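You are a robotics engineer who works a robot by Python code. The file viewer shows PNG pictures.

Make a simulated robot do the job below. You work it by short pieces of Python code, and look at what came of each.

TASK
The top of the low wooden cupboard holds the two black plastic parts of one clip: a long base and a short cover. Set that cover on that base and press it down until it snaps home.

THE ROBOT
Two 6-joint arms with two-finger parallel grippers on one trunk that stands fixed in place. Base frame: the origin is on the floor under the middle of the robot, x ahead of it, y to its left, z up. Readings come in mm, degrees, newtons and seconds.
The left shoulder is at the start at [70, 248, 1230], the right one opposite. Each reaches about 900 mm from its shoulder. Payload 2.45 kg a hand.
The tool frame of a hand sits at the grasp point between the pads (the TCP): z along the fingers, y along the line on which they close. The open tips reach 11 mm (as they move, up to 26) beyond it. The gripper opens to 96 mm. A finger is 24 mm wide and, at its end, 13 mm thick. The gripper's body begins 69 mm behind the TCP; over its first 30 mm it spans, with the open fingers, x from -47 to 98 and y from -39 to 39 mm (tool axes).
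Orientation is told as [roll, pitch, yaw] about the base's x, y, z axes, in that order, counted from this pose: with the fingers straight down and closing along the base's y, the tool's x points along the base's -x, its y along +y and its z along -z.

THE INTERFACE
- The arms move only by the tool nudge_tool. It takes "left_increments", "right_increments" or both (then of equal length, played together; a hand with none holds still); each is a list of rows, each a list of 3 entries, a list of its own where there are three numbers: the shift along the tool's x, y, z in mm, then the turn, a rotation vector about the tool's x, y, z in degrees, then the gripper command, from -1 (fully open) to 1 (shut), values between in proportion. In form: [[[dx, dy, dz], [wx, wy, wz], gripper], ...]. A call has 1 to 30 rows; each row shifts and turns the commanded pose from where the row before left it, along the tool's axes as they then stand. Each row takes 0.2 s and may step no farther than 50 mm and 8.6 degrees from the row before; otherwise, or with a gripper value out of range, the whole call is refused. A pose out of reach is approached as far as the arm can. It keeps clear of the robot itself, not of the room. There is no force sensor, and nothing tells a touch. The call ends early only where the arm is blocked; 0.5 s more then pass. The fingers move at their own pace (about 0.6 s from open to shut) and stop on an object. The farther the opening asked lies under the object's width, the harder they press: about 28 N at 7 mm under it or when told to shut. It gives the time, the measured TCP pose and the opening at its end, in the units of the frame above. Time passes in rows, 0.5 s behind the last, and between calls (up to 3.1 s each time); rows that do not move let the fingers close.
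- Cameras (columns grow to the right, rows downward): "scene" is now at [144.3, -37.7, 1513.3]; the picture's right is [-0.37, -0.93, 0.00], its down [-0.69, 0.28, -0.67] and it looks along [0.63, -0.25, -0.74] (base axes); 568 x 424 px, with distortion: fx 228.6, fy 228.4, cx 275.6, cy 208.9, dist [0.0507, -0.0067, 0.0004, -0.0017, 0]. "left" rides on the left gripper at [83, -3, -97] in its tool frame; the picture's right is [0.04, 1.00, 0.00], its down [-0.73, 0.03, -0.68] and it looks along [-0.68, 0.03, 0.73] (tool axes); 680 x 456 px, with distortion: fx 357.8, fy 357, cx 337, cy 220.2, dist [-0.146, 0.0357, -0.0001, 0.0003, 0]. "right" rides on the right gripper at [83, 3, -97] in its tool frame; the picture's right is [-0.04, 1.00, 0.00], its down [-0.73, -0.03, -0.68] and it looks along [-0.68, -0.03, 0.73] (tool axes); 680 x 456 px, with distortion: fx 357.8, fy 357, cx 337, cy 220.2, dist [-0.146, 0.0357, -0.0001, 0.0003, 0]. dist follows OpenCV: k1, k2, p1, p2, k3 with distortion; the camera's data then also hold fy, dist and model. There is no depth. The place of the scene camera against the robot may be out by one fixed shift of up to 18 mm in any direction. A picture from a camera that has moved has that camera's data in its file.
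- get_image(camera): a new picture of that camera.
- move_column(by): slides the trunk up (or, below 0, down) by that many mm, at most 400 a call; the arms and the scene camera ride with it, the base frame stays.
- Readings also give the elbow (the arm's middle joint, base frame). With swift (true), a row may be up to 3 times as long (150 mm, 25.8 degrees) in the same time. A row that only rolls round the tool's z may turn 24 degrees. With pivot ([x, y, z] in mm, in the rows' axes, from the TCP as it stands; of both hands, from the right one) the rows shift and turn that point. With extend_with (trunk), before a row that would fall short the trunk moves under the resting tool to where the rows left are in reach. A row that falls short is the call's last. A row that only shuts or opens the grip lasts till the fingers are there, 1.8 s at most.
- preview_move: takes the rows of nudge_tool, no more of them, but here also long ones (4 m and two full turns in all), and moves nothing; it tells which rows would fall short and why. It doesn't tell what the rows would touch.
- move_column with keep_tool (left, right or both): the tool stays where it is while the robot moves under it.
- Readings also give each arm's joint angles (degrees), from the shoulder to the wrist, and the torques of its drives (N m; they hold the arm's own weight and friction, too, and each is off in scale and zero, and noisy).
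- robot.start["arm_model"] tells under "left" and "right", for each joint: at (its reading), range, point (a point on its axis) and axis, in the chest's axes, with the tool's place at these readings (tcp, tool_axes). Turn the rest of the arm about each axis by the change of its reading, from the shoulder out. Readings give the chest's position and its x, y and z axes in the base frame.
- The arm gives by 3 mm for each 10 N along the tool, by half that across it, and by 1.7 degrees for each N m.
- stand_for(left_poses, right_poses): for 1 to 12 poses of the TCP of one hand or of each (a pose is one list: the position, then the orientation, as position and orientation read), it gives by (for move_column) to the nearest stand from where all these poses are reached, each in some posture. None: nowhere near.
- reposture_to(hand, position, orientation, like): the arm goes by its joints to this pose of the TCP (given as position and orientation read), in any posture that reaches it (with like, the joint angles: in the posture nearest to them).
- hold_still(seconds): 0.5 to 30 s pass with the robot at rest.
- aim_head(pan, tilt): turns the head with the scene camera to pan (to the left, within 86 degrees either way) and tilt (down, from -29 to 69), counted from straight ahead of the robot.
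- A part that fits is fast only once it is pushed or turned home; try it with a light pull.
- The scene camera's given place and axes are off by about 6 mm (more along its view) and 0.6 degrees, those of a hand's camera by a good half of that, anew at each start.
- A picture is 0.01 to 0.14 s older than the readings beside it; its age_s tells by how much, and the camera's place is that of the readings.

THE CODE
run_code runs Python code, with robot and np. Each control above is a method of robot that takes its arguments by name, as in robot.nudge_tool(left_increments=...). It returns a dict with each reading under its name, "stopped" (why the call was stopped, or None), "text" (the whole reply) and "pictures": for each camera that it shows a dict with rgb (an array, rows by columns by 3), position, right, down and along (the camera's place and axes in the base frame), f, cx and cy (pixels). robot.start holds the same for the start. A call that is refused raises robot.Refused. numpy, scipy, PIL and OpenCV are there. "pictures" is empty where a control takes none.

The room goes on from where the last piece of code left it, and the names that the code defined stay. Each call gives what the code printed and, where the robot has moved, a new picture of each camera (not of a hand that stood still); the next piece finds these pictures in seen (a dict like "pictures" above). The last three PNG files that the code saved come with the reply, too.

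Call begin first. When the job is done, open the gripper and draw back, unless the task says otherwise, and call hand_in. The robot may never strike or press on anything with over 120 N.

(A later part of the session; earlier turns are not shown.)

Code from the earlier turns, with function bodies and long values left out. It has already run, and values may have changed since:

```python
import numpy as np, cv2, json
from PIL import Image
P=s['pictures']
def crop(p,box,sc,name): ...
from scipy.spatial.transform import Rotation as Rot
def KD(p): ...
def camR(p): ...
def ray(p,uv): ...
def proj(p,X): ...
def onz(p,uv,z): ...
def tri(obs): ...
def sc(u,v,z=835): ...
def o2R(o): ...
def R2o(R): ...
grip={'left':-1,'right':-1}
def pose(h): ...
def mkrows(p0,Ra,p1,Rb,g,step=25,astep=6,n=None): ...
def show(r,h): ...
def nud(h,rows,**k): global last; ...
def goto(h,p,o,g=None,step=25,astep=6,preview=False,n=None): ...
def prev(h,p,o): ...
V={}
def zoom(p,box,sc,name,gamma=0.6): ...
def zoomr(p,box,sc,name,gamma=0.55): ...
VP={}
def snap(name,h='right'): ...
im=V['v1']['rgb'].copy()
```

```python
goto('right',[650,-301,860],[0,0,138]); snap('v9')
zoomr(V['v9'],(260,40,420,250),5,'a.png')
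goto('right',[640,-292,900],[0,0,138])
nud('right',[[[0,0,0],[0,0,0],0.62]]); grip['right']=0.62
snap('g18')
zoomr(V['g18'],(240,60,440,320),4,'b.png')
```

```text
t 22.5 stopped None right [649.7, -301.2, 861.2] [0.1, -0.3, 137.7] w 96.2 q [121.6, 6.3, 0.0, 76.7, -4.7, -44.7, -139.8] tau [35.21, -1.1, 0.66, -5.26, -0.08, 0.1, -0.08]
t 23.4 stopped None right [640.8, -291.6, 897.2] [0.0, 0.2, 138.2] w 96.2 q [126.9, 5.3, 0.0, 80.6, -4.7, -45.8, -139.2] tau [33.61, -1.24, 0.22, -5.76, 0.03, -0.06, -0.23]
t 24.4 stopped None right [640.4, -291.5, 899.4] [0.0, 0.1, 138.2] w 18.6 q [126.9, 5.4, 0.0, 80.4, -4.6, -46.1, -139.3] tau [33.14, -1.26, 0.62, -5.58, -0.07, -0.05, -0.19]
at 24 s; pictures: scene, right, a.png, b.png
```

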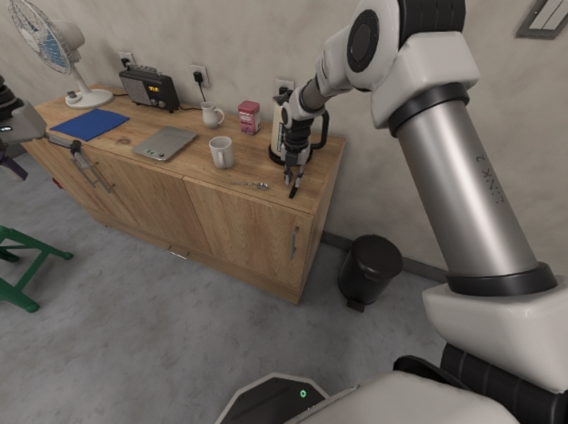

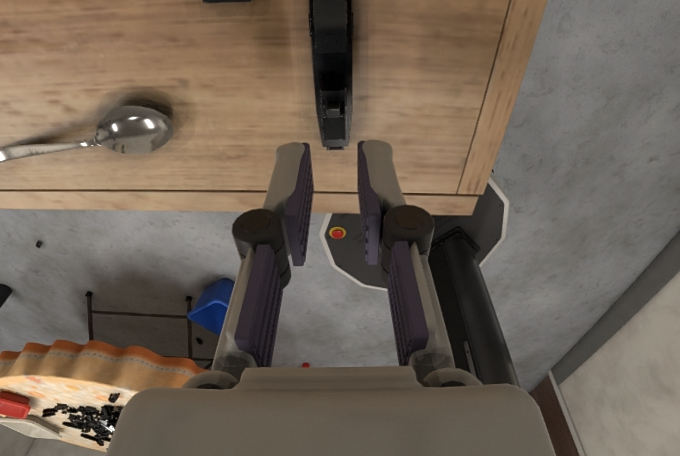

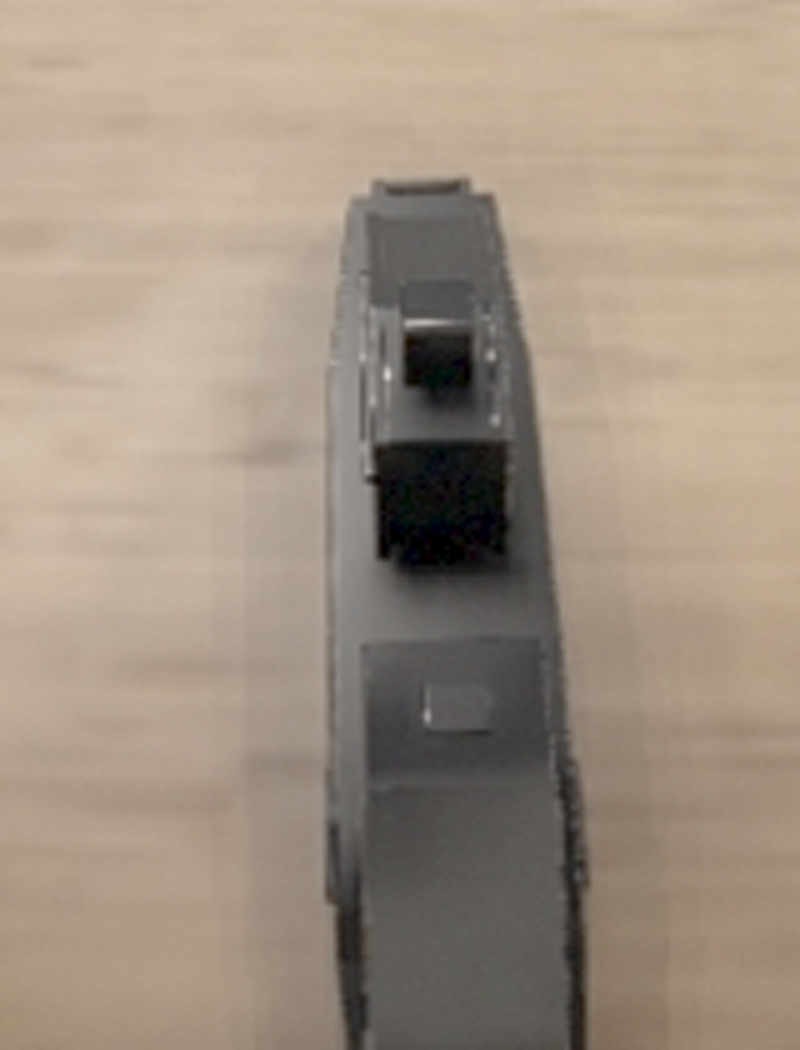

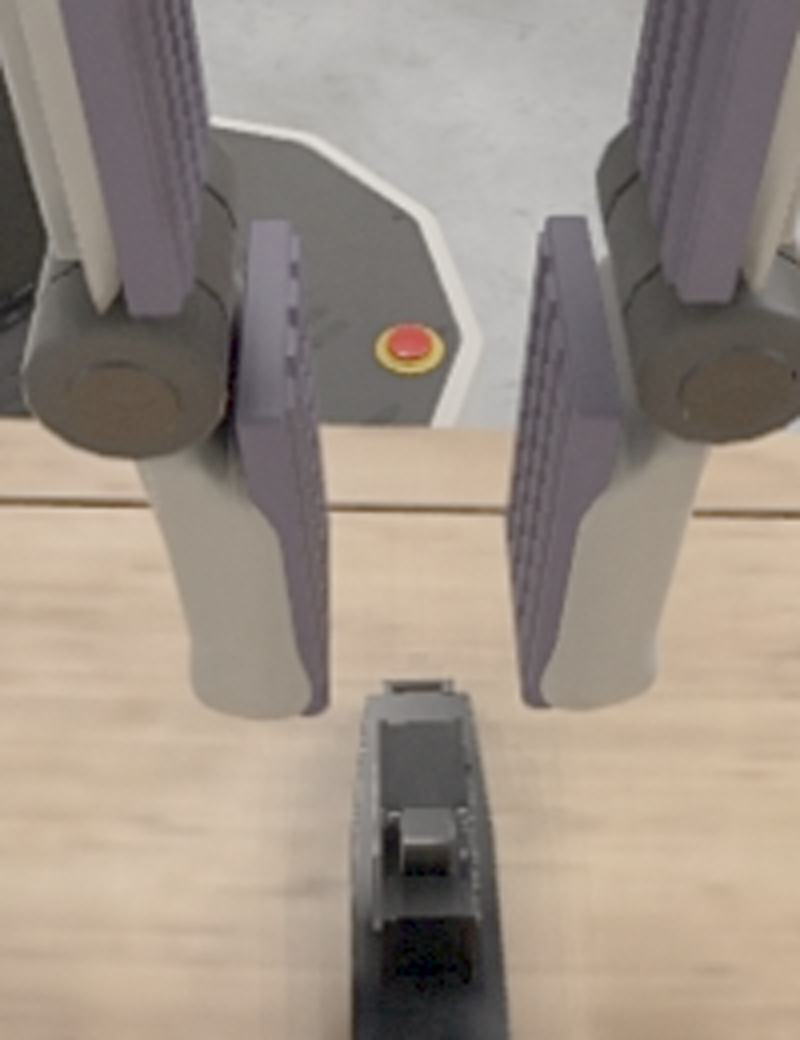

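```python
for k in VP:
    p,R=VP[k]; print(k,R.T@(V[k]['position']-p),Rot.from_matrix(R.T@camR(V[k])).as_rotvec(degrees=True))
ZT=824.
# table frame: a along the base's length (toward kettle), b across
ang=np.radians(-44.3); EA=np.array([np.cos(ang),np.sin(ang),0]); EB=np.array([-np.sin(ang),np.cos(ang),0]); O=np.array([646,-297,0.])
res=0.5
aa,bb=np.meshgrid(np.arange(-75,150,res),np.arange(-90,200,res),indexing='ij')
def woodmask(p):
    im=cv2.GaussianBlur(p['rgb'],(0,0),1.0); hsv=cv2.cvtColor(im,cv2.COLOR_RGB2HSV)
    m=((hsv[...,0]>8)&(hsv[...,0]<24)&(hsv[...,1]>65)&(hsv[...,2]>70)).astype(np.uint8)
    m[365:]=0
    return cv2.erode(m,np.ones((7,7),np.uint8))
def ortho(p,z=None):
    z=ZT if z is None else z
    X=O+aa[...,None]*EA+bb[...,None]*EB+np.array([0,0,z])
    Y=(X.reshape(-1,3)-p['position'])@camR(p)
    ok=(Y[:,2]>10)&(np.hypot(Y[:,0],Y[:,1])<1.35*Y[:,2])
    uv=fproj(p,Y); uv[~ok]=-10
    uv=uv.reshape(aa.shape+(2,)).astype(np.float32)
    g=np.log(p['rgb'].astype(np.float32).mean(2)+5)
    im=cv2.remap(g,uv[...,0],uv[...,1],cv2.INTER_CUBIC)
    m=cv2.remap(woodmask(p),uv[...,0],uv[...,1],cv2.INTER_NEAREST).astype(np.float32)
    m*=(np.hypot(X[...,0]-858,X[...,1]+387)>92)
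    hp=(cv2.GaussianBlur(im*m,(0,0),1.2)/(cv2.GaussianBlur(m,(0,0),1.2)+1e-6)-cv2.GaussianBlur(im*m,(0,0),6)/(cv2.GaussianBlur(m,(0,0),6)+1e-6))*m
    return hp,m
def fproj(p,Y):
    k1,k2,p1,p2,k3=p['dist']; x=Y[:,0]/Y[:,2]; y=Y[:,1]/Y[:,2]; r2=x*x+y*y; f=1+k1*r2+k2*r2*r2
    xd=x*f+2*p1*x*y+p2*(r2+2*x*x); yd=y*f+p1*(r2+2*y*y)+2*p2*x*y
    return np.c_[xd*p['f']+p['cx'],yd*p['fy']+p['cy']]
def proj(p,X): return fproj(p,(np.atleast_2d(np.array(X,float))-p['position'])@camR(p))
names=['v1','v2','v3','v4','v5','v6','v7','v8','v9','g18']
OR={k:ortho(V[k]) for k in names}
t=[np.clip(OR[k][0]*1500+128,0,255).astype(np.uint8) for k in names]
Image.fromarray(np.vstack([np.hstack(t[0:3]),np.hstack(t[3:6]),np.hstack(t[6:9])])).save('a.png')
```

```text
v4 [ 82.8    1.64 -97.75] [-32.83 -34.2   87.55]
v5 [ 85.     3.27 -96.23] [-33.08 -34.31  87.53]
v6 [ 82.72   2.66 -95.92] [-32.98 -34.29  87.62]
v7 [ 83.13   2.52 -96.27] [-33.05 -34.33  87.51]
v8 [ 83.08   4.04 -96.28] [-32.87 -34.28  87.65]
v9 [ 83.52   3.21 -96.83] [-32.9  -34.16  87.54]
g18 [ 83.42   4.3  -95.65] [-33.01 -34.22  87.52]
at 24 s; pictures: a.png
```

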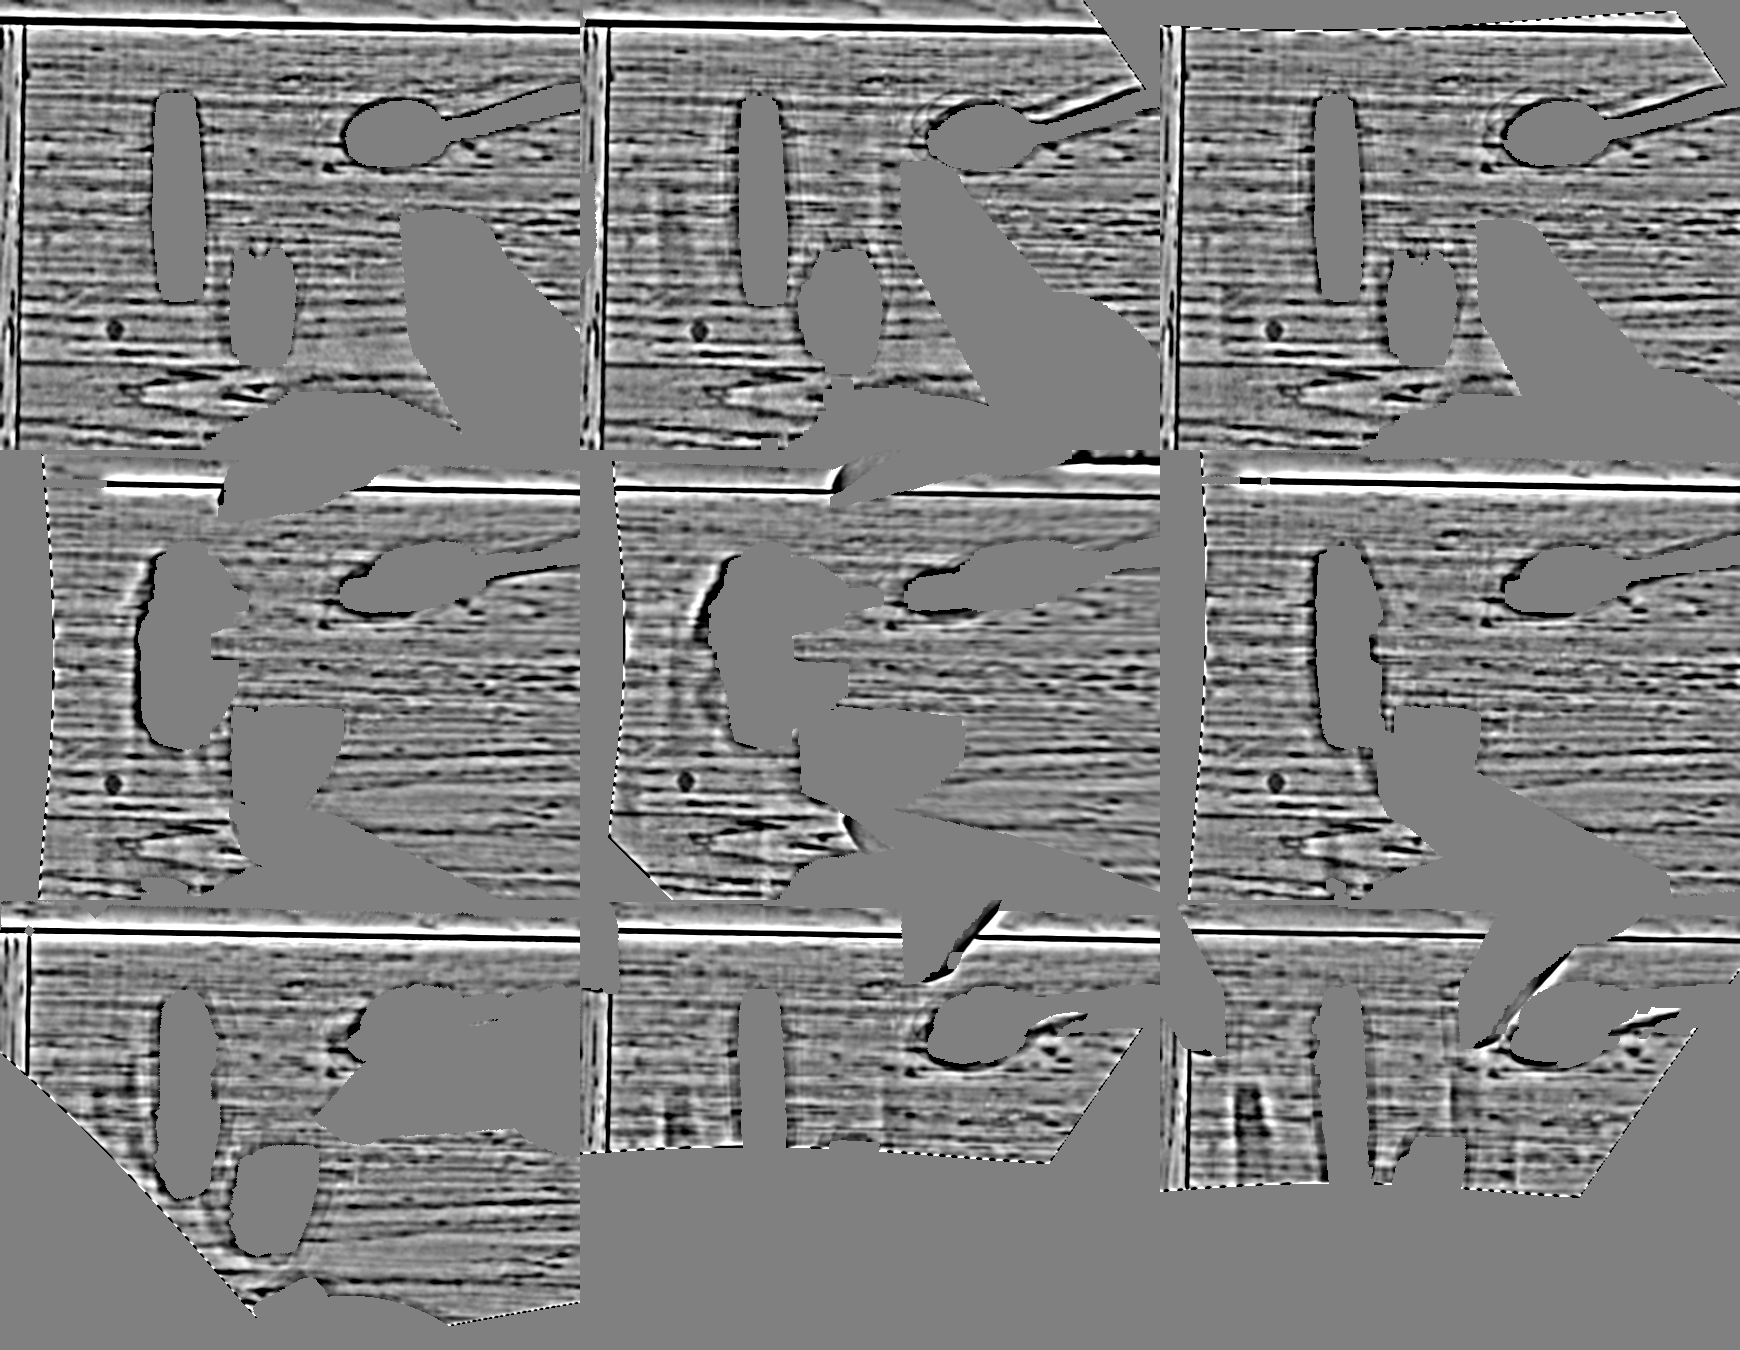

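```python
from scipy.optimize import least_squares
r=robot.get_image(camera='right'); print(r['text']); print({k:v for k,v in r['pictures']['right'].items() if k!='rgb'})
r=robot.hold_still(seconds=0.5); last=r; show(r,'right')
r2=robot.get_image(camera='right'); p,R=pose('right'); pp=r2['pictures']['right']
print(R.T@(pp['position']-p),Rot.from_matrix(R.T@camR(pp)).as_rotvec(degrees=True))
def gridX(i,j,z=None): return O+(-75+i*res)*EA+(-90+j*res)*EB+np.array([0,0,ZT if z is None else z])
def match(A,B,OA,OB,hw=18,sr=12,th=0.7,st=18):
    ia,ma=OA; ib,mb=OB; out=[]
    ma=cv2.erode(ma,np.ones((5,5))); mb=cv2.erode(mb,np.ones((5,5)))
    H,W=ia.shape
    for i in range(hw+sr+22,H-hw-sr,st):
        for j in range(hw+sr,W-hw-sr,st):
            if ma[i-hw:i+hw+1,j-hw:j+hw+1].min()<1 or mb[i-hw-2:i+hw+3,j-hw-2:j+hw+3].min()<1: continue
            c=cv2.matchTemplate(ib[i-hw-sr:i+hw+sr+1,j-hw-sr:j+hw+sr+1],ia[i-hw:i+hw+1,j-hw:j+hw+1],cv2.TM_CCOEFF_NORMED)
            y,x=np.unravel_index(c.argmax(),c.shape)
            if c[y,x]<th or y in(0,2*sr) or x in (0,2*sr): continue
            cy=c[y-1,x]-2*c[y,x]+c[y+1,x]; cx=c[y,x-1]-2*c[y,x]+c[y,x+1]
            if cx>-0.012: continue
            dy=0.5*(c[y-1,x]-c[y+1,x])/cy; dx=0.5*(c[y,x-1]-c[y,x+1])/cx
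            out.append((proj(A,gridX(i,j))[0],proj(B,gridX(i+y+dy-sr,j+x+dx-sr))[0]))
    return out
def norm_pts(p,uv):
    K,D=KD(p); n=cv2.undistortPointsIter(np.array(uv,float).reshape(-1,1,2),K,D,None,None,(3,100,1e-9))[:,0]
    return np.c_[n,np.ones(len(n))]
def allmatches(W,names,**k):
    OR={n:ortho(W[n]) for n in names}; M=[]
    for a in range(len(names)):
        for b in range(a+1,len(names)):
            m=match(W[names[a]],W[names[b]],OR[names[a]],OR[names[b]],**k)
            if len(m)>=3: M.append((a,b,norm_pts(W[names[a]],[x[0] for x in m]),norm_pts(W[names[b]],[x[1] for x in m])))
    return M
M=allmatches(V,names)
print([(names[a],names[b],len(x)) for a,b,x,y in M])
def setpose(p,pos,R):
    q=dict(p); q['position']=pos; q['right'],q['down'],q['along']=R.T; return q
def BA(names,M,sp=0.6,sr=0.15):
    n=len(names)
    def cams(x):
        out=[]
        for i,k in enumerate(names):
            R=camR(V[k]); e=x[7+6*i:13+6*i]
            pos=V[k]['position']+R@x[0:3]+e[:3]
            out.append((pos,Rot.from_rotvec(np.radians(e[3:])).as_matrix()@R@Rot.from_rotvec(np.radians(x[3:6])).as_matrix()))
        return out
    def f(x):
        C=cams(x); z=824+x[6]; r=[]
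        for a,b,na,nb in M:
            da=na@C[a][1].T; db=nb@C[b][1].T
            Xa=C[a][0]+da*((z-C[a][0][2])/da[:,2])[:,None]; Xb=C[b][0]+db*((z-C[b][0][2])/db[:,2])[:,None]
            r.append((Xa-Xb)@EA/0.15); r.append((Xa-Xb)@EB/0.35)
        r=np.concatenate(r); r=np.sign(r)*np.sqrt(2*(np.sqrt(1+r*r)-1))*0.5
        e=x[7:].reshape(n,6)
        return np.concatenate([r,x[:3]/2.5,x[3:6]/0.3,(e[:,:3]/sp).ravel(),(e[:,3:]/sr).ravel()])
    s=least_squares(f,np.zeros(7+6*n)); x=s.x
    cov=np.linalg.inv(s.jac.T@s.jac)
    print('cost',s.cost,len(s.fun),'mount',x[:6],'z',824+x[6],'sd',np.sqrt(np.diag(cov))[:7]); print(x[7:].reshape(n,6))
    return x,{k:setpose(V[k],*c) for k,c in zip(names,cams(x))}
x,W=BA(names,M); ZT=824+x[6]
M=allmatches(W,names,sr=5)
print(sum(len(m[2]) for m in M))
x,W=BA(names,M); ZT=824+x[6]
```

```text
taken
{'position': array([ 699.6, -350.2,  995.2]), 'right': array([-0.69, -0.72,  0.  ]), 'down': array([-0.53,  0.51,  0.68]), 'along': array([-0.49,  0.47, -0.74]), 'f': 357.8, 'cx': 337.0, 'cy': 220.2, 'fy': 357.0, 'dist': array([-0.15,  0.04, -0.  ,  0.  ,  0.  ]), 'model': 'radial', 'age_s': 0.035}
t 24.9 stopped None right [640.4, -291.5, 899.4] [0.0, 0.1, 138.2] w 18.6 q [126.9, 5.4, 0.0, 80.4, -4.6, -46.1, -139.3] tau [34.0, -1.36, 0.46, -5.32, -0.05, -0.08, -0.18]
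[ 83.42   4.3  -95.55] [-33.02 -34.21  87.52]
[('v1', 'v2', 176), ('v1', 'v3', 199), ('v1', 'v4', 103), ('v1', 'v5', 41), ('v1', 'v6', 146), ('v1', 'v7', 94), ('v1', 'v8', 103), ('v1', 'v9', 67), ('v1', 'g18', 92), ('v2', 'v3', 197), ('v2', 'v4', 91), ('v2', 'v5', 8), ('v2', 'v6', 144), ('v2', 'v7', 77), ('v2', 'v8', 78), ('v2', 'v9', 56), ('v2', 'g18', 75), ('v3', 'v4', 110), ('v3', 'v5', 51), ('v3', 'v6', 155), ('v3', 'v7', 84), ('v3', 'v8', 105), ('v3', 'v9', 64), ('v3', 'g18', 101), ('v4', 'v5', 52), ('v4', 'v6', 156), ('v4', 'v7', 59), ('v4', 'v8', 68), ('v4', 'v9', 38), ('v4', 'g18', 63), ('v5', 'v6', 46), ('v6', 'v7', 99), ('v6', 'v8', 95), ('v6', 'v9', 60), ('v6', 'g18', 85), ('v7', 'v8', 68), ('v7', 'v9', 32), ('v7', 'g18', 63), ('v8', 'v9', 69), ('v8', 'g18', 94), ('v9', 'g18', 50)]
cost 281.6761484991748 7294 mount [ 0.86 -1.32  1.98  0.06  0.13 -0.16] z 819.1625252088313 sd [0.4  0.8  1.01 0.05 0.14 0.13 1.16]
[[ 0.64 -0.09 -0.76 -0.01 -0.02  0.09]
 [-1.19 -0.55 -0.35  0.12  0.02 -0.06]
 [ 0.65  0.25 -0.38  0.19 -0.08  0.04]
 [-0.01  0.23 -0.06  0.06  0.    0.09]
 [-0.55  0.47  0.77  0.06 -0.06  0.03]
 [-0.19 -0.17  0.71  0.05 -0.08  0.04]
 [ 0.11 -0.35 -0.2   0.01  0.03 -0.  ]
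 [ 0.56 -0.01  0.88  0.05 -0.11  0.01]
 [-0.4   0.13 -0.92  0.09 -0.06 -0.1 ]
 [ 0.38  0.11  0.3   0.06 -0.13 -0.08]]
4207
cost 226.91312552005786 8480 mount [ 0.87 -1.18  1.78  0.09  0.12 -0.15] z 819.1703747316905 sd [0.4  0.79 1.   0.05 0.14 0.13 1.14]
[[ 0.71 -0.08 -0.58 -0.01 -0.01  0.08]
 [-1.16 -0.51 -0.32  0.12  0.03 -0.06]
 [ 0.68  0.23 -0.29  0.19 -0.07  0.03]
 [ 0.01  0.2  -0.15  0.08 -0.01  0.09]
 [-0.54  0.47  0.69  0.06 -0.09  0.04]
 [-0.24 -0.27  0.62  0.07 -0.1   0.04]
 [ 0.07 -0.45 -0.31  0.04  0.01  0.  ]
 [ 0.57  0.11  0.88  0.01 -0.12  0.02]
 [-0.49  0.15 -0.82  0.04 -0.09 -0.1 ]
 [ 0.39  0.15  0.27  0.04 -0.13 -0.08]]
at 25 s; pictures: scene
```

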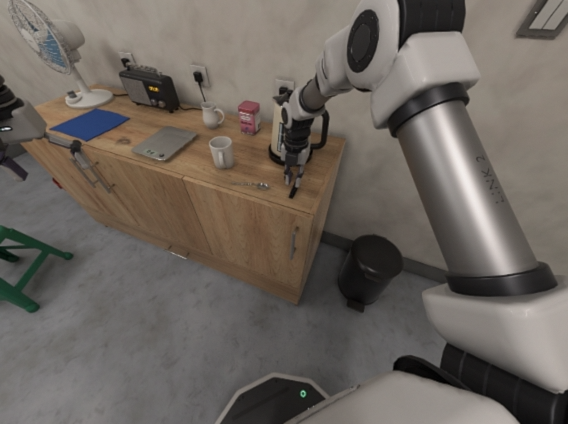

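```python
MOUNT=x[:6].copy()
def zr(box,sc): return lambda X,Y:np.array([box[2]-(X+.5)/sc-.5,box[3]-(Y+.5)/sc-.5])
def zn(box,sc): return lambda X,Y:np.array([box[0]+(X+.5)/sc-.5,box[1]+(Y+.5)/sc-.5])
Z=dict(v4=zr((200,100,470,235),5),v5=zr((200,80,470,235),5),v8=zr((260,20,420,230),5),v9=zr((260,40,420,250),5),v2=zn((270,60,470,300),4),v1=zn((305,80,425,230),7))
def abh(X): X=np.array(X); return np.array([(X-O)@EA,(X-O)@EB,X[2]-ZT])
def T(name,**o):
    X,e=tri([(W[k],Z[k](*v)) for k,v in o.items()]); print(name,abh(X),np.array(e).ravel()); return X
T('peg top hi -b',v5=(473,325),v4=(437,345),v9=(404,325),v8=(410,562))
T('peg top hi +b',v5=(470,300),v4=(440,305),v9=(472,323),v8=(474,561))
T('peg top lo -b',v5=(408,337),v4=(380,352),v9=(402,283),v8=(408,513))
T('blk hi -b',v5=(548,415),v4=(518,421),v9=(376,441),v8=(385,657))
T('blk hi +b',v5=(542,365),v4=(503,349),v9=(510,438),v8=(505,655))
T('blk lo -b',v5=(212,487),v4=(198,468),v9=(366,214),v8=(376,410))
T('blk lo +b',v5=(220,442),v4=(204,410),v9=(478,212),v8=(484,407))
T('blk bot hi -b',v5=(570,545),v4=(537,520),v9=(380,558),v8=(388,745))
T('blk2 -b',v5=(740,412),v4=(692,423),v9=(362,644),v8=(374,857))
T('blk2 +b',v5=(734,351),v4=(691,335),v9=(540,637),v8=(537,850))
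T('plate end +b',v5=(150,490),v4=(145,440),v9=(496,194),v8=(494,376),v2=(352,202))
T('tab far end +b',v5=(1175,497),v4=(1095,457),v2=(328,716))
T('cov top hi -b',v5=(918,245),v4=(880,176),v2=(508,698),v1=(520,717))
T('cov top hi +b',v5=(906,182),v4=(866,80),v2=(627,698),v1=(662,717))
T('cov top lo -b',v5=(1345,335),v4=(1288,252),v2=(476,833),v1=(479,935))
T('cov top lo +b',v5=(1305,272),v4=(1253,168),v2=(563,833),v1=(590,937))
T('cov foot -b',v5=(952,408),v4=(905,315),v2=(493,630),v1=(504,652))
T('cov hole',v5=(1098,215),v4=(1056,133),v2=(548,778),v1=(565,840))
```

```text
peg top hi -b [ 7.34 -2.22 27.11] [ 0.7  0.5  0.3  0.2  0.3 -1.  -0.  -0.3]
peg top hi +b [ 6.94  3.1  27.06] [-0.4  0.3  0.5 -0.1 -0.2 -0.6  0.2  0.3]
peg top lo -b [ 2.14 -2.33 26.09] [-0.1  0.5  0.4 -0.3  0.1 -0.3 -0.2 -0.2]
blk hi -b [13.51 -4.43 20.19] [ 0.7  1.3  2.   0.3  0.4 -1.6  0.2 -1.7]
blk hi +b [12.28  5.95 19.49] [ 0.6  0.2 -0.2  0.1  0.2 -0.5 -0.  -0.1]
blk lo -b [-15.28  -5.51  14.07] [ 0.6  1.4  0.1 -1.2 -0.1 -0.3 -0.2 -0.5]
blk lo +b [-17.05   4.79  12.36] [ 0.1 -0.  -0.2 -0.  -0.6 -0.1  0.5  0.2]
blk bot hi -b [15.39 -4.15  6.99] [-0.4  0.   0.1 -0.2  0.   0.1 -0.1  0.2]
blk2 -b [29.85 -5.05 20.14] [-0.   0.3 -0.  -0.4 -0.1  0.1 -0.1  0. ]
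blk2 +b [29.54  7.67 19.9 ] [ 0.4  0.2  0.7  0.3 -0.5 -0.7  0.8 -0.7]
plate end +b [-24.8    6.61   6.08] [ 0.1 -0.6  0.5 -0.6  0.1  0.  -0.2  0.5  0.6  1.1]
tab far end +b [70.18  6.04  4.77] [ 0.7 -0.2 -0.4 -0.1  0.   0.2]
cov top hi -b [49.9  32.98 20.1 ] [-0.7  0.2  0.4  0.2  0.2 -0.4 -0.2 -0. ]
cov top hi +b [50.12 51.57 20.13] [ 0.7 -0.6  0.3 -0.2 -0.1 -0.2  0.1  1. ]
cov top lo -b [96.74 33.91  8.57] [-0.8  0.6  0.2  0.1 -0.  -0.3 -0.  -0.2]
cov top lo +b [97.06 49.99  8.79] [ 0.3 -0.5  0.2  0.2 -0.1  0.   0.1  0.4]
cov foot -b [53.79 33.26  0.69] [-0.1 -0.7  0.6  0.3  0.1  0.2 -0.   0.3]
cov hole [70.39 41.9  19.36] [ 0.  -0.5  0.5 -0.  -0.2  0.5  0.2  0. ]
at 25 s; pictures: none, as the robot has not moved
```

```python
rels=[(VP[k][1].T@(V[k]['position']-VP[k][0]),Rot.from_matrix(VP[k][1].T@camR(V[k])).as_rotvec()) for k in VP]
Rn=Rot.from_rotvec(np.mean([r[1] for r in rels],0)).as_matrix(); tn=np.array([83.2,3.0,-96.7])
TC=tn+Rn@MOUNT[:3]; RC=Rn@Rot.from_rotvec(np.radians(MOUNT[3:])).as_matrix()
print('cam in tool',TC)
def toolcam(p): return setpose(p,TC,RC)
tc=toolcam(V['g18']); z=zr((240,60,440,320),4)
def ony(p,uv,y):
    o,d=ray(p,uv); return o+d*(y-o[1])/d[1]
def onx(p,uv,xx):
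    o,d=ray(p,uv); return o+d*(xx-o[0])/d[0]
for q in [(326,712),(527,704),(329,520),(506,520),(298,420),(568,415)]: print(q,onx(tc,z(*q),12),onx(tc,z(*q),-12))
for uv,y in [((203,170),-48.1),((217,216),-48.1),((468,162),48.1),((456,210),48.1),((183,302),-48.1),((492,297),48.1)]: print(uv,ony(tc,uv,y))
# mosaic
def mosaic(W,names):
    OR=[ortho(W[k]) for k in names]
    S=np.array([np.where(cv2.erode(m,np.ones((7,7)))>0,h,np.nan) for h,m in OR])
    import warnings
    with warnings.catch_warnings():
        warnings.simplefilter('ignore'); md=np.nanmedian(S,0)
    mk=np.isfinite(md).astype(np.float32)
    return np.nan_to_num(md).astype(np.float32),mk
REF=mosaic(W,['v1','v2','v3','v4','v6','v7','v8','v9','g18'])
Image.fromarray(np.clip(REF[0]*1500+128,0,255).astype(np.uint8)).save('a.png')
def cal(p,mount=None):
    m=MOUNT if mount is None else mount
    R=camR(p); return setpose(p,p['position']+R@m[:3],R@Rot.from_rotvec(np.radians(m[3:])).as_matrix())
def reg(p,mount=None,sp=0.7,sr=0.12,verbose=True,first=10):
    c0=cal(p,mount); c=c0; e=np.zeros(6)
    for it,srch in enumerate([first,4]):
        ib,mb=ortho(c); ia,ma=REF; hw=16; Xs=[];us=[]
        mb=cv2.erode(mb,np.ones((5,5))); H,Wd=ia.shape
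        for i in range(hw+srch+14,H-hw-srch,10):
            for j in range(hw+srch,Wd-hw-srch,10):
                if ma[i-hw:i+hw+1,j-hw:j+hw+1].min()<1 or mb[i-hw-2:i+hw+3,j-hw-2:j+hw+3].min()<1: continue
                cc=cv2.matchTemplate(ib[i-hw-srch:i+hw+srch+1,j-hw-srch:j+hw+srch+1],ia[i-hw:i+hw+1,j-hw:j+hw+1],cv2.TM_CCOEFF_NORMED)
                y,xx=np.unravel_index(cc.argmax(),cc.shape)
                if cc[y,xx]<0.65 or y in(0,2*srch) or xx in (0,2*srch): continue
                cy=cc[y-1,xx]-2*cc[y,xx]+cc[y+1,xx]; cx=cc[y,xx-1]-2*cc[y,xx]+cc[y,xx+1]
                if cx>-0.012: continue
                dy=0.5*(cc[y-1,xx]-cc[y+1,xx])/cy; dx=0.5*(cc[y,xx-1]-cc[y,xx+1])/cx
                Xs.append(gridX(i,j)); us.append(proj(c,gridX(i+y+dy-srch,j+xx+dx-srch))[0])
        if len(Xs)<6: print('reg failed',len(Xs)); return c
        Xs=np.array(Xs); nn=norm_pts(p,us); R0_=camR(c0)
        def f(e):
            d=nn@(Rot.from_rotvec(np.radians(e[3:])).as_matrix()@R0_).T; o=c0['position']+e[:3]
            D=o+d*((ZT-o[2])/d[:,2])[:,None]-Xs
            r=np.r_[D@EA/0.12,D@EB/0.3]; r=np.sign(r)*np.sqrt(2*(np.sqrt(1+r*r)-1))*0.5
            return np.r_[r,e[:3]/sp,e[3:]/sr]
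        s=least_squares(f,e); e=s.x
        c=setpose(p,c0['position']+e[:3],Rot.from_rotvec(np.radians(e[3:])).as_matrix()@R0_)
    if verbose: print('reg n',len(Xs),'e',e,'cost/n',round(s.cost/len(Xs),3))
    return c
def toolof(c):
    R=camR(c)@RC.T; return c['position']-R@TC,R
def XYZ(a,b,h): return O+a*EA+b*EB+np.array([0,0,ZT+h])
def look(name):
    global last
    last=robot.hold_still(seconds=0.5); snap(name); W[name]=reg(V[name]); p,R=toolof(W[name])
    print(name,'tool abh',abh(p),R2o(R),'read',abh(pose('right')[0]),last['right_orientation'],'w',last['right_grip_width']); return W[name]
look('g18b')
```

```text
cam in tool [ 82.82   3.86 -94.59]
(326, 712) [12.    9.39 27.02] [-12.    11.27  68.24]
(527, 704) [ 12.   -10.07  26.75] [-12.   -14.79  67.86]
(329, 520) [12.    7.8  -3.29] [-12.     9.13  27.64]
(506, 520) [12.   -6.52 -2.62] [-12.   -10.03  28.55]
(298, 420) [ 12.     9.58 -15.48] [-12.    11.52  11.32]
(568, 415) [ 12.   -10.53 -15.22] [-12.   -15.41  11.68]
(203, 170) [ 11.09 -48.1   12.56]
(217, 216) [-10.6  -48.1   11.26]
(468, 162) [11.94 48.1  11.23]
(456, 210) [-11.27  48.1   11.7 ]
(183, 302) [ -8.27 -48.1  -31.98]
(492, 297) [ -7.95  48.1  -32.73]
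reg n 424 e [ 0.59  0.25  0.19  0.03 -0.09 -0.07] cost/n 0.049
g18b tool abh [-7.27 -0.61 79.33] [ -0.04   0.13 138.19] read [-7.85  0.03 80.23] [0.0, 0.1, 138.2] w 18.6
at 25 s; pictures: scene, a.png
```

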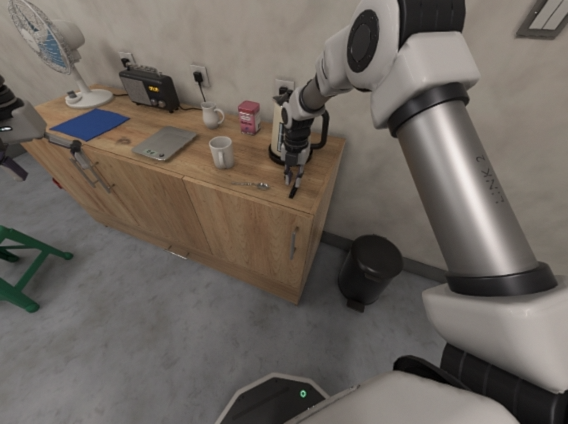

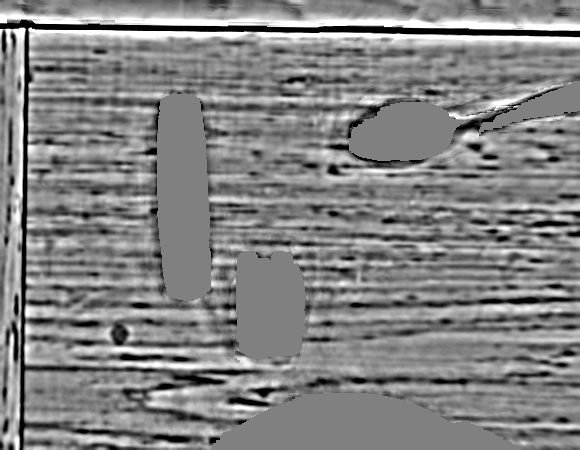

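```python
goto('right',XYZ(-5,10,90),[0,0,47],g=-1)
goto('right',XYZ(10,42,85),[0,0,-44.3])
goto('right',XYZ(42,42,45),[0,-30,-44.3])
look('c1')
u=proj(W['c1'],XYZ(65,42,10))[0].astype(int); print(u)
bx=(u[0]-55,u[1]-60,u[0]+55,u[1]+60); Z['c1']=zr(bx,8)
zoomr(V['c1'],bx,8,'a.png',0.45)
```

```text
t 29.0 stopped None right [649.0, -287.3, 907.3] [-0.4, 0.2, 47.0] w 95.5 q [126.7, 4.4, 0.0, 77.9, -4.1, -48.3, -47.9] tau [33.65, -1.27, 0.38, -6.02, -0.02, -0.16, -0.09]
t 32.6 stopped None right [681.7, -273.1, 904.7] [0.2, 0.0, -44.3] w 95.5 q [121.7, 2.7, 0.0, 67.3, -1.6, -54.1, 43.0] tau [35.99, -0.58, 0.29, -5.51, 0.05, 0.07, -0.1]
t 34.3 stopped None right [706.8, -295.6, 863.6] [-0.1, -30.0, -44.4] w 95.5 q [121.2, -3.2, 0.0, 82.0, -49.9, -26.5, 90.4] tau [35.43, -0.18, 0.42, -5.26, -0.33, 0.03, -0.23]
reg n 452 e [-1.53  0.31 -0.67 -0.02  0.01 -0.01] cost/n 0.053
c1 tool abh [41.28 42.78 45.36] [ -0.24 -29.97 -44.31] read [42.32 43.4  44.53] [-0.3, -30.0, -44.3] w 95.5
[333 153]
at 35 s; pictures: scene, right, a.png
```

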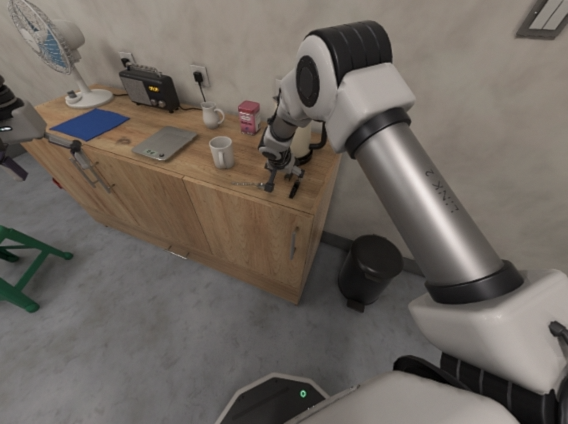

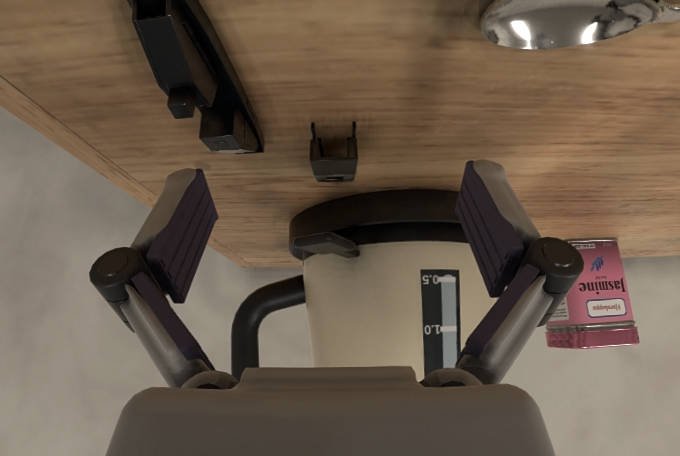

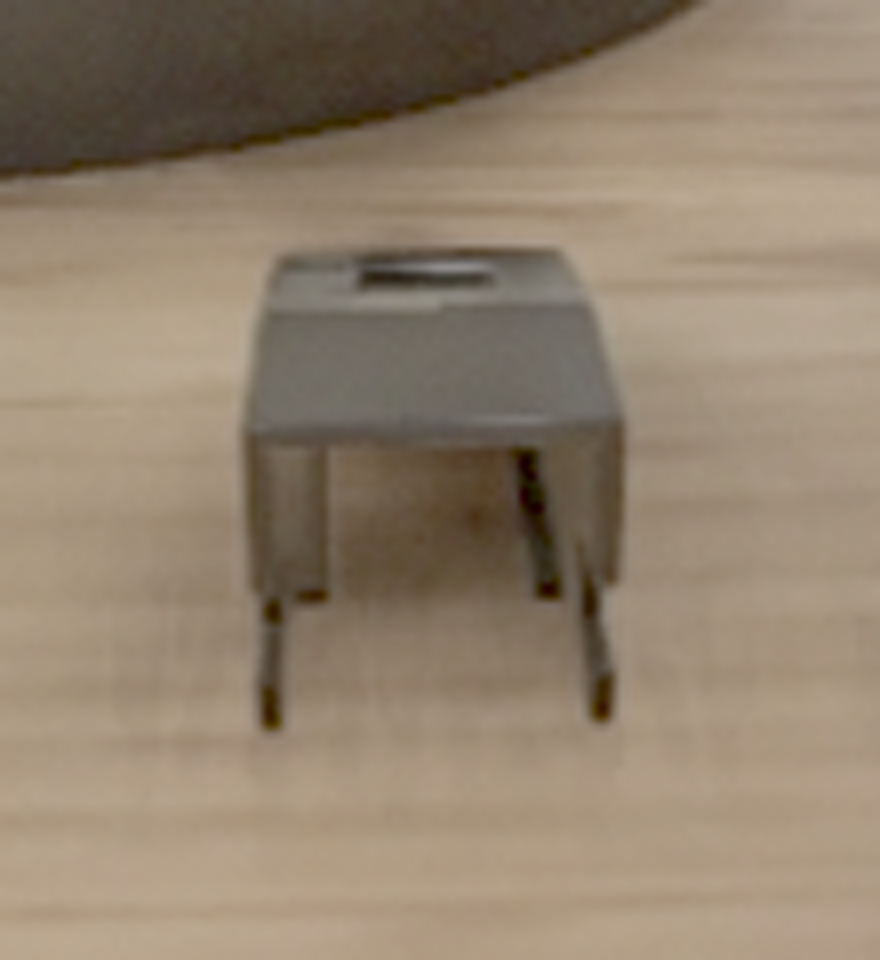

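```python
def gw(w): return 1-2*w/96.
goto('right',XYZ(42,42,70),[0,0,-44.3])
goto('right',XYZ(64,42.2,62),[0,0,-44.3])
look('c2')
def zc(name,abh_,hw,hh,sc,fn,gamma=0.45):
    u=proj(W[name],XYZ(*abh_))[0].astype(int); bx=(max(0,u[0]-hw),max(0,u[1]-hh),u[0]+hw,u[1]+hh); Z[name]=zr(bx,sc); ZB[name]=(bx,sc)
    zoomr(V[name],bx,sc,fn,gamma)
ZB={}
zc('c2',(72,42,12),55,65,8,'a.png')
goto('right',XYZ(64,42.2,38),[0,0,-44.3])
look('c3')
zc('c3',(72,42,12),55,65,8,'b.png')
```

```text
t 36.4 stopped None right [705.6, -296.0, 889.4] [0.2, 0.4, -44.0] w 95.5 q [116.2, 5.0, 0.0, 58.0, -2.2, -58.0, 40.7] tau [37.53, -0.13, 0.35, -6.23, 0.02, -0.02, -0.11]
t 37.3 stopped None right [720.2, -311.7, 882.1] [0.1, -0.2, -44.7] w 95.5 q [112.3, 6.1, 0.0, 50.7, -2.9, -61.0, 40.3] tau [38.35, -1.08, 0.42, -6.13, -0.16, 0.04, -0.09]
reg n 436 e [ 0.2  -1.02  1.11  0.07  0.02  0.09] cost/n 0.035
c2 tool abh [64.74 41.03 62.72] [ -0.07  -0.26 -44.59] read [64.29 41.08 61.73] [0.0, -0.2, -44.7] w 95.5
t 38.4 stopped None right [720.1, -312.0, 857.0] [-0.2, -0.2, -44.1] w 95.5 q [110.0, 6.0, 0.0, 50.2, -2.6, -59.4, 39.8] tau [39.47, -0.77, 0.95, -6.04, -0.2, 0.0, -0.09]
reg n 383 e [-1.53 -0.56  1.32  0.03  0.09 -0.01] cost/n 0.041
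c3 tool abh [64.62 41.64 39.6 ] [ -0.11  -0.17 -44.08] read [63.37 41.02 37.93] [-0.2, -0.2, -44.1] w 95.5
at 39 s; pictures: scene, right, a.png, b.png
```

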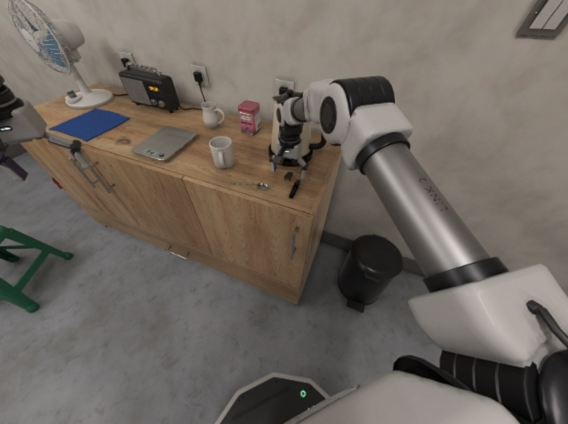

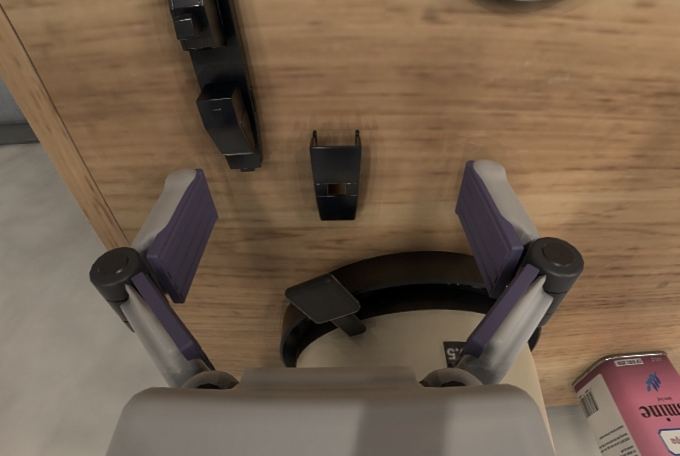

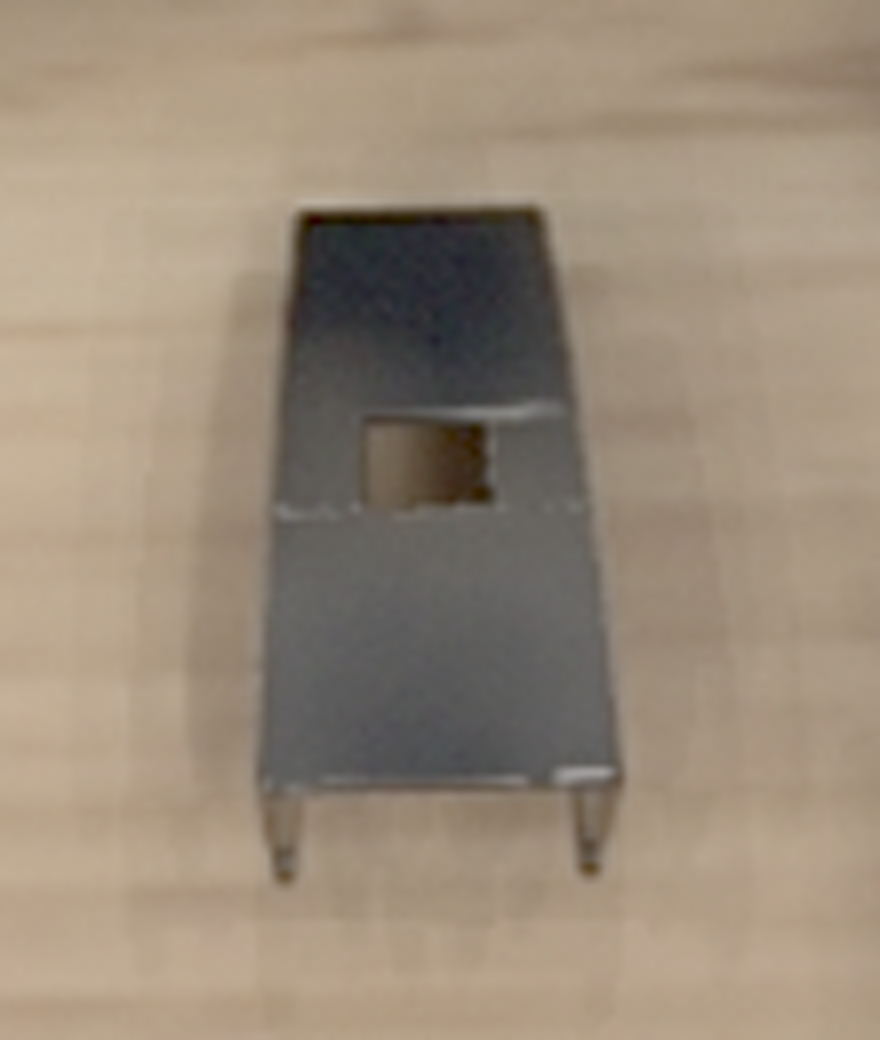

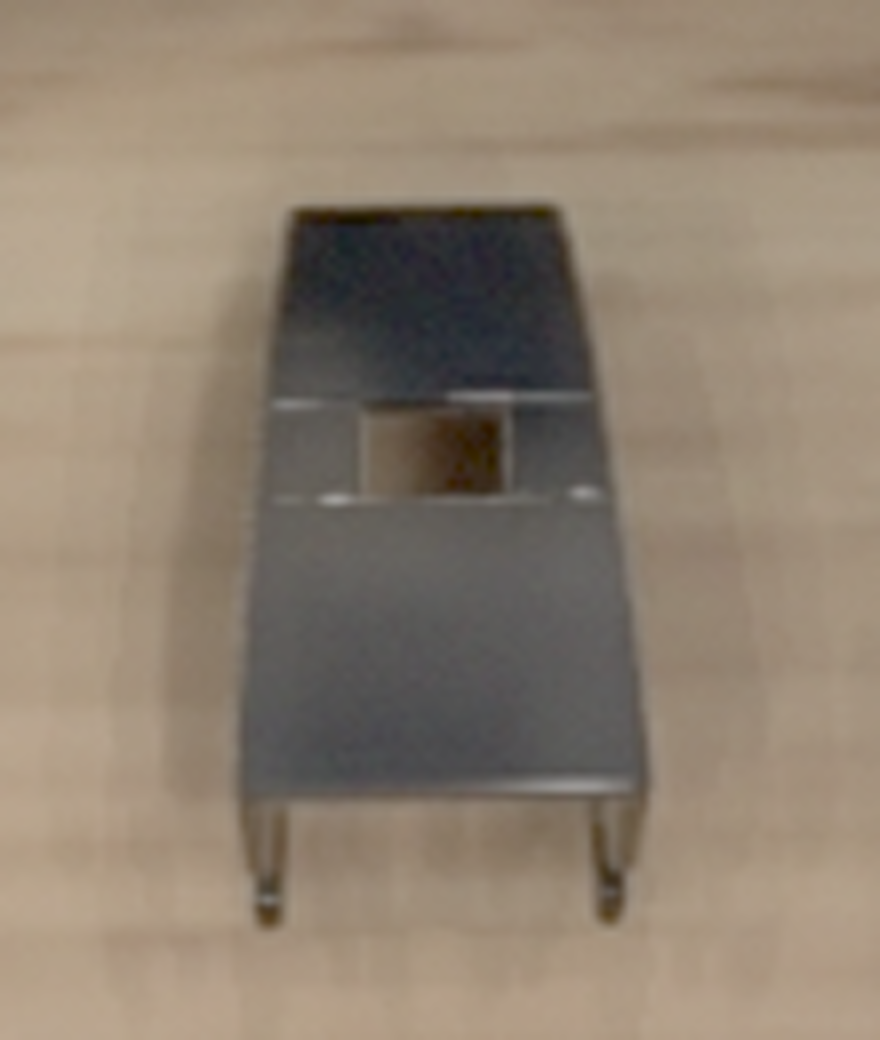

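```python
CP={}
CP['hi-']=T('cov top hi -b',v5=(918,245),v4=(880,176),c1=(243,428),c2=(259,783),c3=(238,788))
CP['hi+']=T('cov top hi +b',v5=(906,182),v4=(866,80),c1=(627,418),c2=(621,775),c3=(651,782))
CP['lo-']=T('cov top lo -b',v5=(1345,335),v4=(1288,252),c2=(296,211),c3=(288,208))
CP['lo+']=T('cov top lo +b',v5=(1305,272),v4=(1253,168),c2=(544,207),c3=(561,204))
CP['f-']=T('foot -b',v5=(952,408),v4=(905,315),c1=(271,730),c2=(285,884),c3=(268,926))
CP['f+']=T('foot +b',c1=(601,722),c2=(590,877),c3=(611,922))
CP['h1']=T('hole hi -b',c1=(357,287),c2=(364,508),c3=(364,496),v4=(1033,150))
CP['h2']=T('hole hi +b',c1=(497,285),c2=(494,506),c3=(508,494),v4=(1022,112))
CP['h3']=T('hole lo -b',c2=(365,419),c3=(364,405),v4=(1090,155))
CP['h4']=T('hole lo +b',c2=(489,417),c3=(506,402),v4=(1080,119))
print(abh(onz(W['c1'],Z['c1'](328,600),ZT+0.5)),abh(onz(W['c1'],Z['c1'](535,597),ZT+0.5)),abh(onz(W['c1'],Z['c1'](517,450),ZT+0.5)))
# ortho of base at different heights
def orth(p,h,ar,br,s=10,gamma=0.5):
    A,B=np.meshgrid(np.arange(ar[0],ar[1],1/s),np.arange(br[0],br[1],1/s))
    X=O+A[...,None]*EA+B[...,None]*EB+np.array([0,0,ZT+h])
    uv=proj(p,X.reshape(-1,3)).reshape(A.shape+(2,)).astype(np.float32)
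    im=cv2.remap(p['rgb'],uv[...,0],uv[...,1],cv2.INTER_CUBIC)
    return ((im/255.)**gamma*255).astype(np.uint8)
ims=[orth(W[k],6,(-32,76),(-14,16),s=10) for k in ['v1','v2','v8','v9']]
Image.fromarray(np.vstack(ims)).save('a.png')
```

```text
cov top hi -b [53.63 50.97 13.51] [ -2.9   0.8  -2.4   9.   -2.5 -11.4  -2.2  -0.6  -2.6  -2.1]
cov top hi +b [47.08 33.97 26.52] [ 2.2 -0.1  2.4 -8.   2.6 10.3  1.5 -0.1  1.8  1.6]
cov top lo -b [103.73  49.58  -0.25] [-1.4 -2.2 -1.1  4.6 -0.6 -0.9 -0.9 -2.7]
cov top lo +b [90.83 34.4  16.97] [ 0.7  2.6  1.1 -4.2  0.7  0.4  0.6  2.1]
foot -b [57.83 50.33 -7.35] [ -2.3   0.   -2.1   8.2  -2.1 -10.2  -2.1   0.4  -2.5  -1.1]
foot +b [53.75 33.3   0.49] [-0.1  0.  -0.   0.1  0.1 -0.1]
hole hi -b [69.48 45.33 17.1 ] [-0.9 -4.5 -0.9  0.7 -0.6  0.1 -1.   3.5]
hole hi +b [65.36 38.68 22.62] [ 1.4  3.1  0.1 -0.3  0.3  0.3  1.1 -2.6]
hole lo -b [76.56 45.41 14.6 ] [-0.3 -0.6 -0.1 -1.6 -1.4  1. ]
hole lo +b [71.56 38.57 22.83] [-0.1  0.6  0.5  1.5  1.3 -1. ]
[67.39 47.8   0.5 ] [67.01 35.85  0.5 ] [85.29 35.61  0.5 ]
at 39 s; pictures: a.png
```

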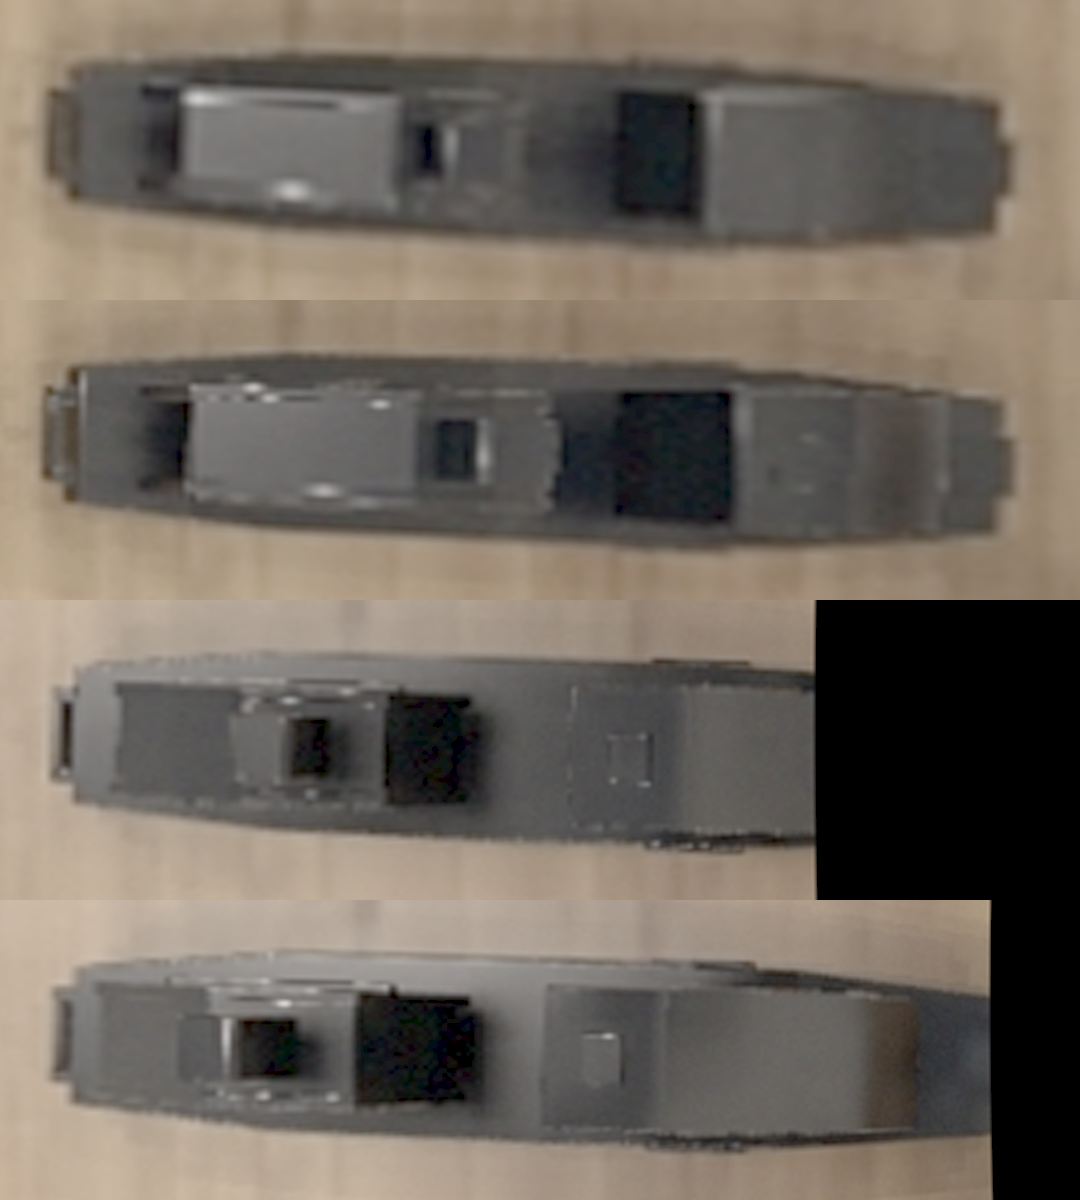

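```python
CP['hi-']=T('cov top hi -b',v5=(918,245),v4=(880,176),c1=(627,418),c2=(621,775),c3=(651,782))
CP['hi+']=T('cov top hi +b',v5=(906,182),v4=(866,80),c1=(243,428),c2=(259,783),c3=(238,788))
CP['lo-']=T('cov top lo -b',v5=(1345,335),v4=(1288,252),c2=(544,207),c3=(561,204))
CP['lo+']=T('cov top lo +b',v5=(1305,272),v4=(1253,168),c2=(296,211),c3=(288,208))
CP['f-']=T('foot -b',v5=(952,408),v4=(905,315),c1=(601,722),c2=(590,877),c3=(611,922))
CP['f+']=T('foot +b',c1=(271,730),c2=(285,884),c3=(268,926))
CP['h1+']=T('hole hi +b',c1=(357,287),c2=(364,508),c3=(364,496),v4=(1022,112))
CP['h1-']=T('hole hi -b',c1=(497,285),c2=(494,506),c3=(508,494),v4=(1033,150))
CP['h2+']=T('hole lo +b',c2=(365,419),c3=(364,405),v4=(1080,119))
CP['h2-']=T('hole lo -b',c2=(489,417),c3=(506,402),v4=(1090,155))
ims=[orth(W[k],20,(40,110),(27,57),s=12) for k in ['c2','c3']]
Image.fromarray(np.vstack(ims)).save('a.png')
```

```text
cov top hi -b [49.97 32.67 20.36] [-1.   0.5  0.2  0.2  0.2 -0.5 -0.4 -0.5 -0.1 -0.4]
cov top hi +b [50.44 51.63 20.38] [ 0.2 -0.1 -0.3  0.3 -0.2 -0.1 -0.  -0.1  0.   0. ]
cov top lo -b [96.61 33.47  8.84] [-0.9  0.7  0.1 -0.1  0.  -0.5 -0.  -0.6]
cov top lo +b [97.05 49.67  9.08] [ 0.1 -0.3 -0.1  0.3  0.  -0.  -0.1  0.1]
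foot -b [53.81 33.32  0.65] [-0.1 -0.7  0.6  0.3  0.   0.4  0.   0.3  0.1  0.2]
foot +b [54.09 51.03  0.44] [ 0.2  0.  -0.   0.1 -0.1 -0.1]
hole hi +b [67.4  45.64 19.97] [-0.2 -0.6 -0.3  0.1  0.2  0.2 -0.   0.4]
hole hi -b [67.37 38.24 19.86] [ 0.6 -0.7 -0.6  0.2 -0.4  0.2  0.1  0.4]
hole lo +b [74.09 45.51 18.78] [-0.1 -0.   0.1  0.1  0.  -0. ]
hole lo -b [73.86 38.28 18.92] [-0.3  0.   0.3 -0.1 -0.1  0. ]
at 39 s; pictures: a.png
```

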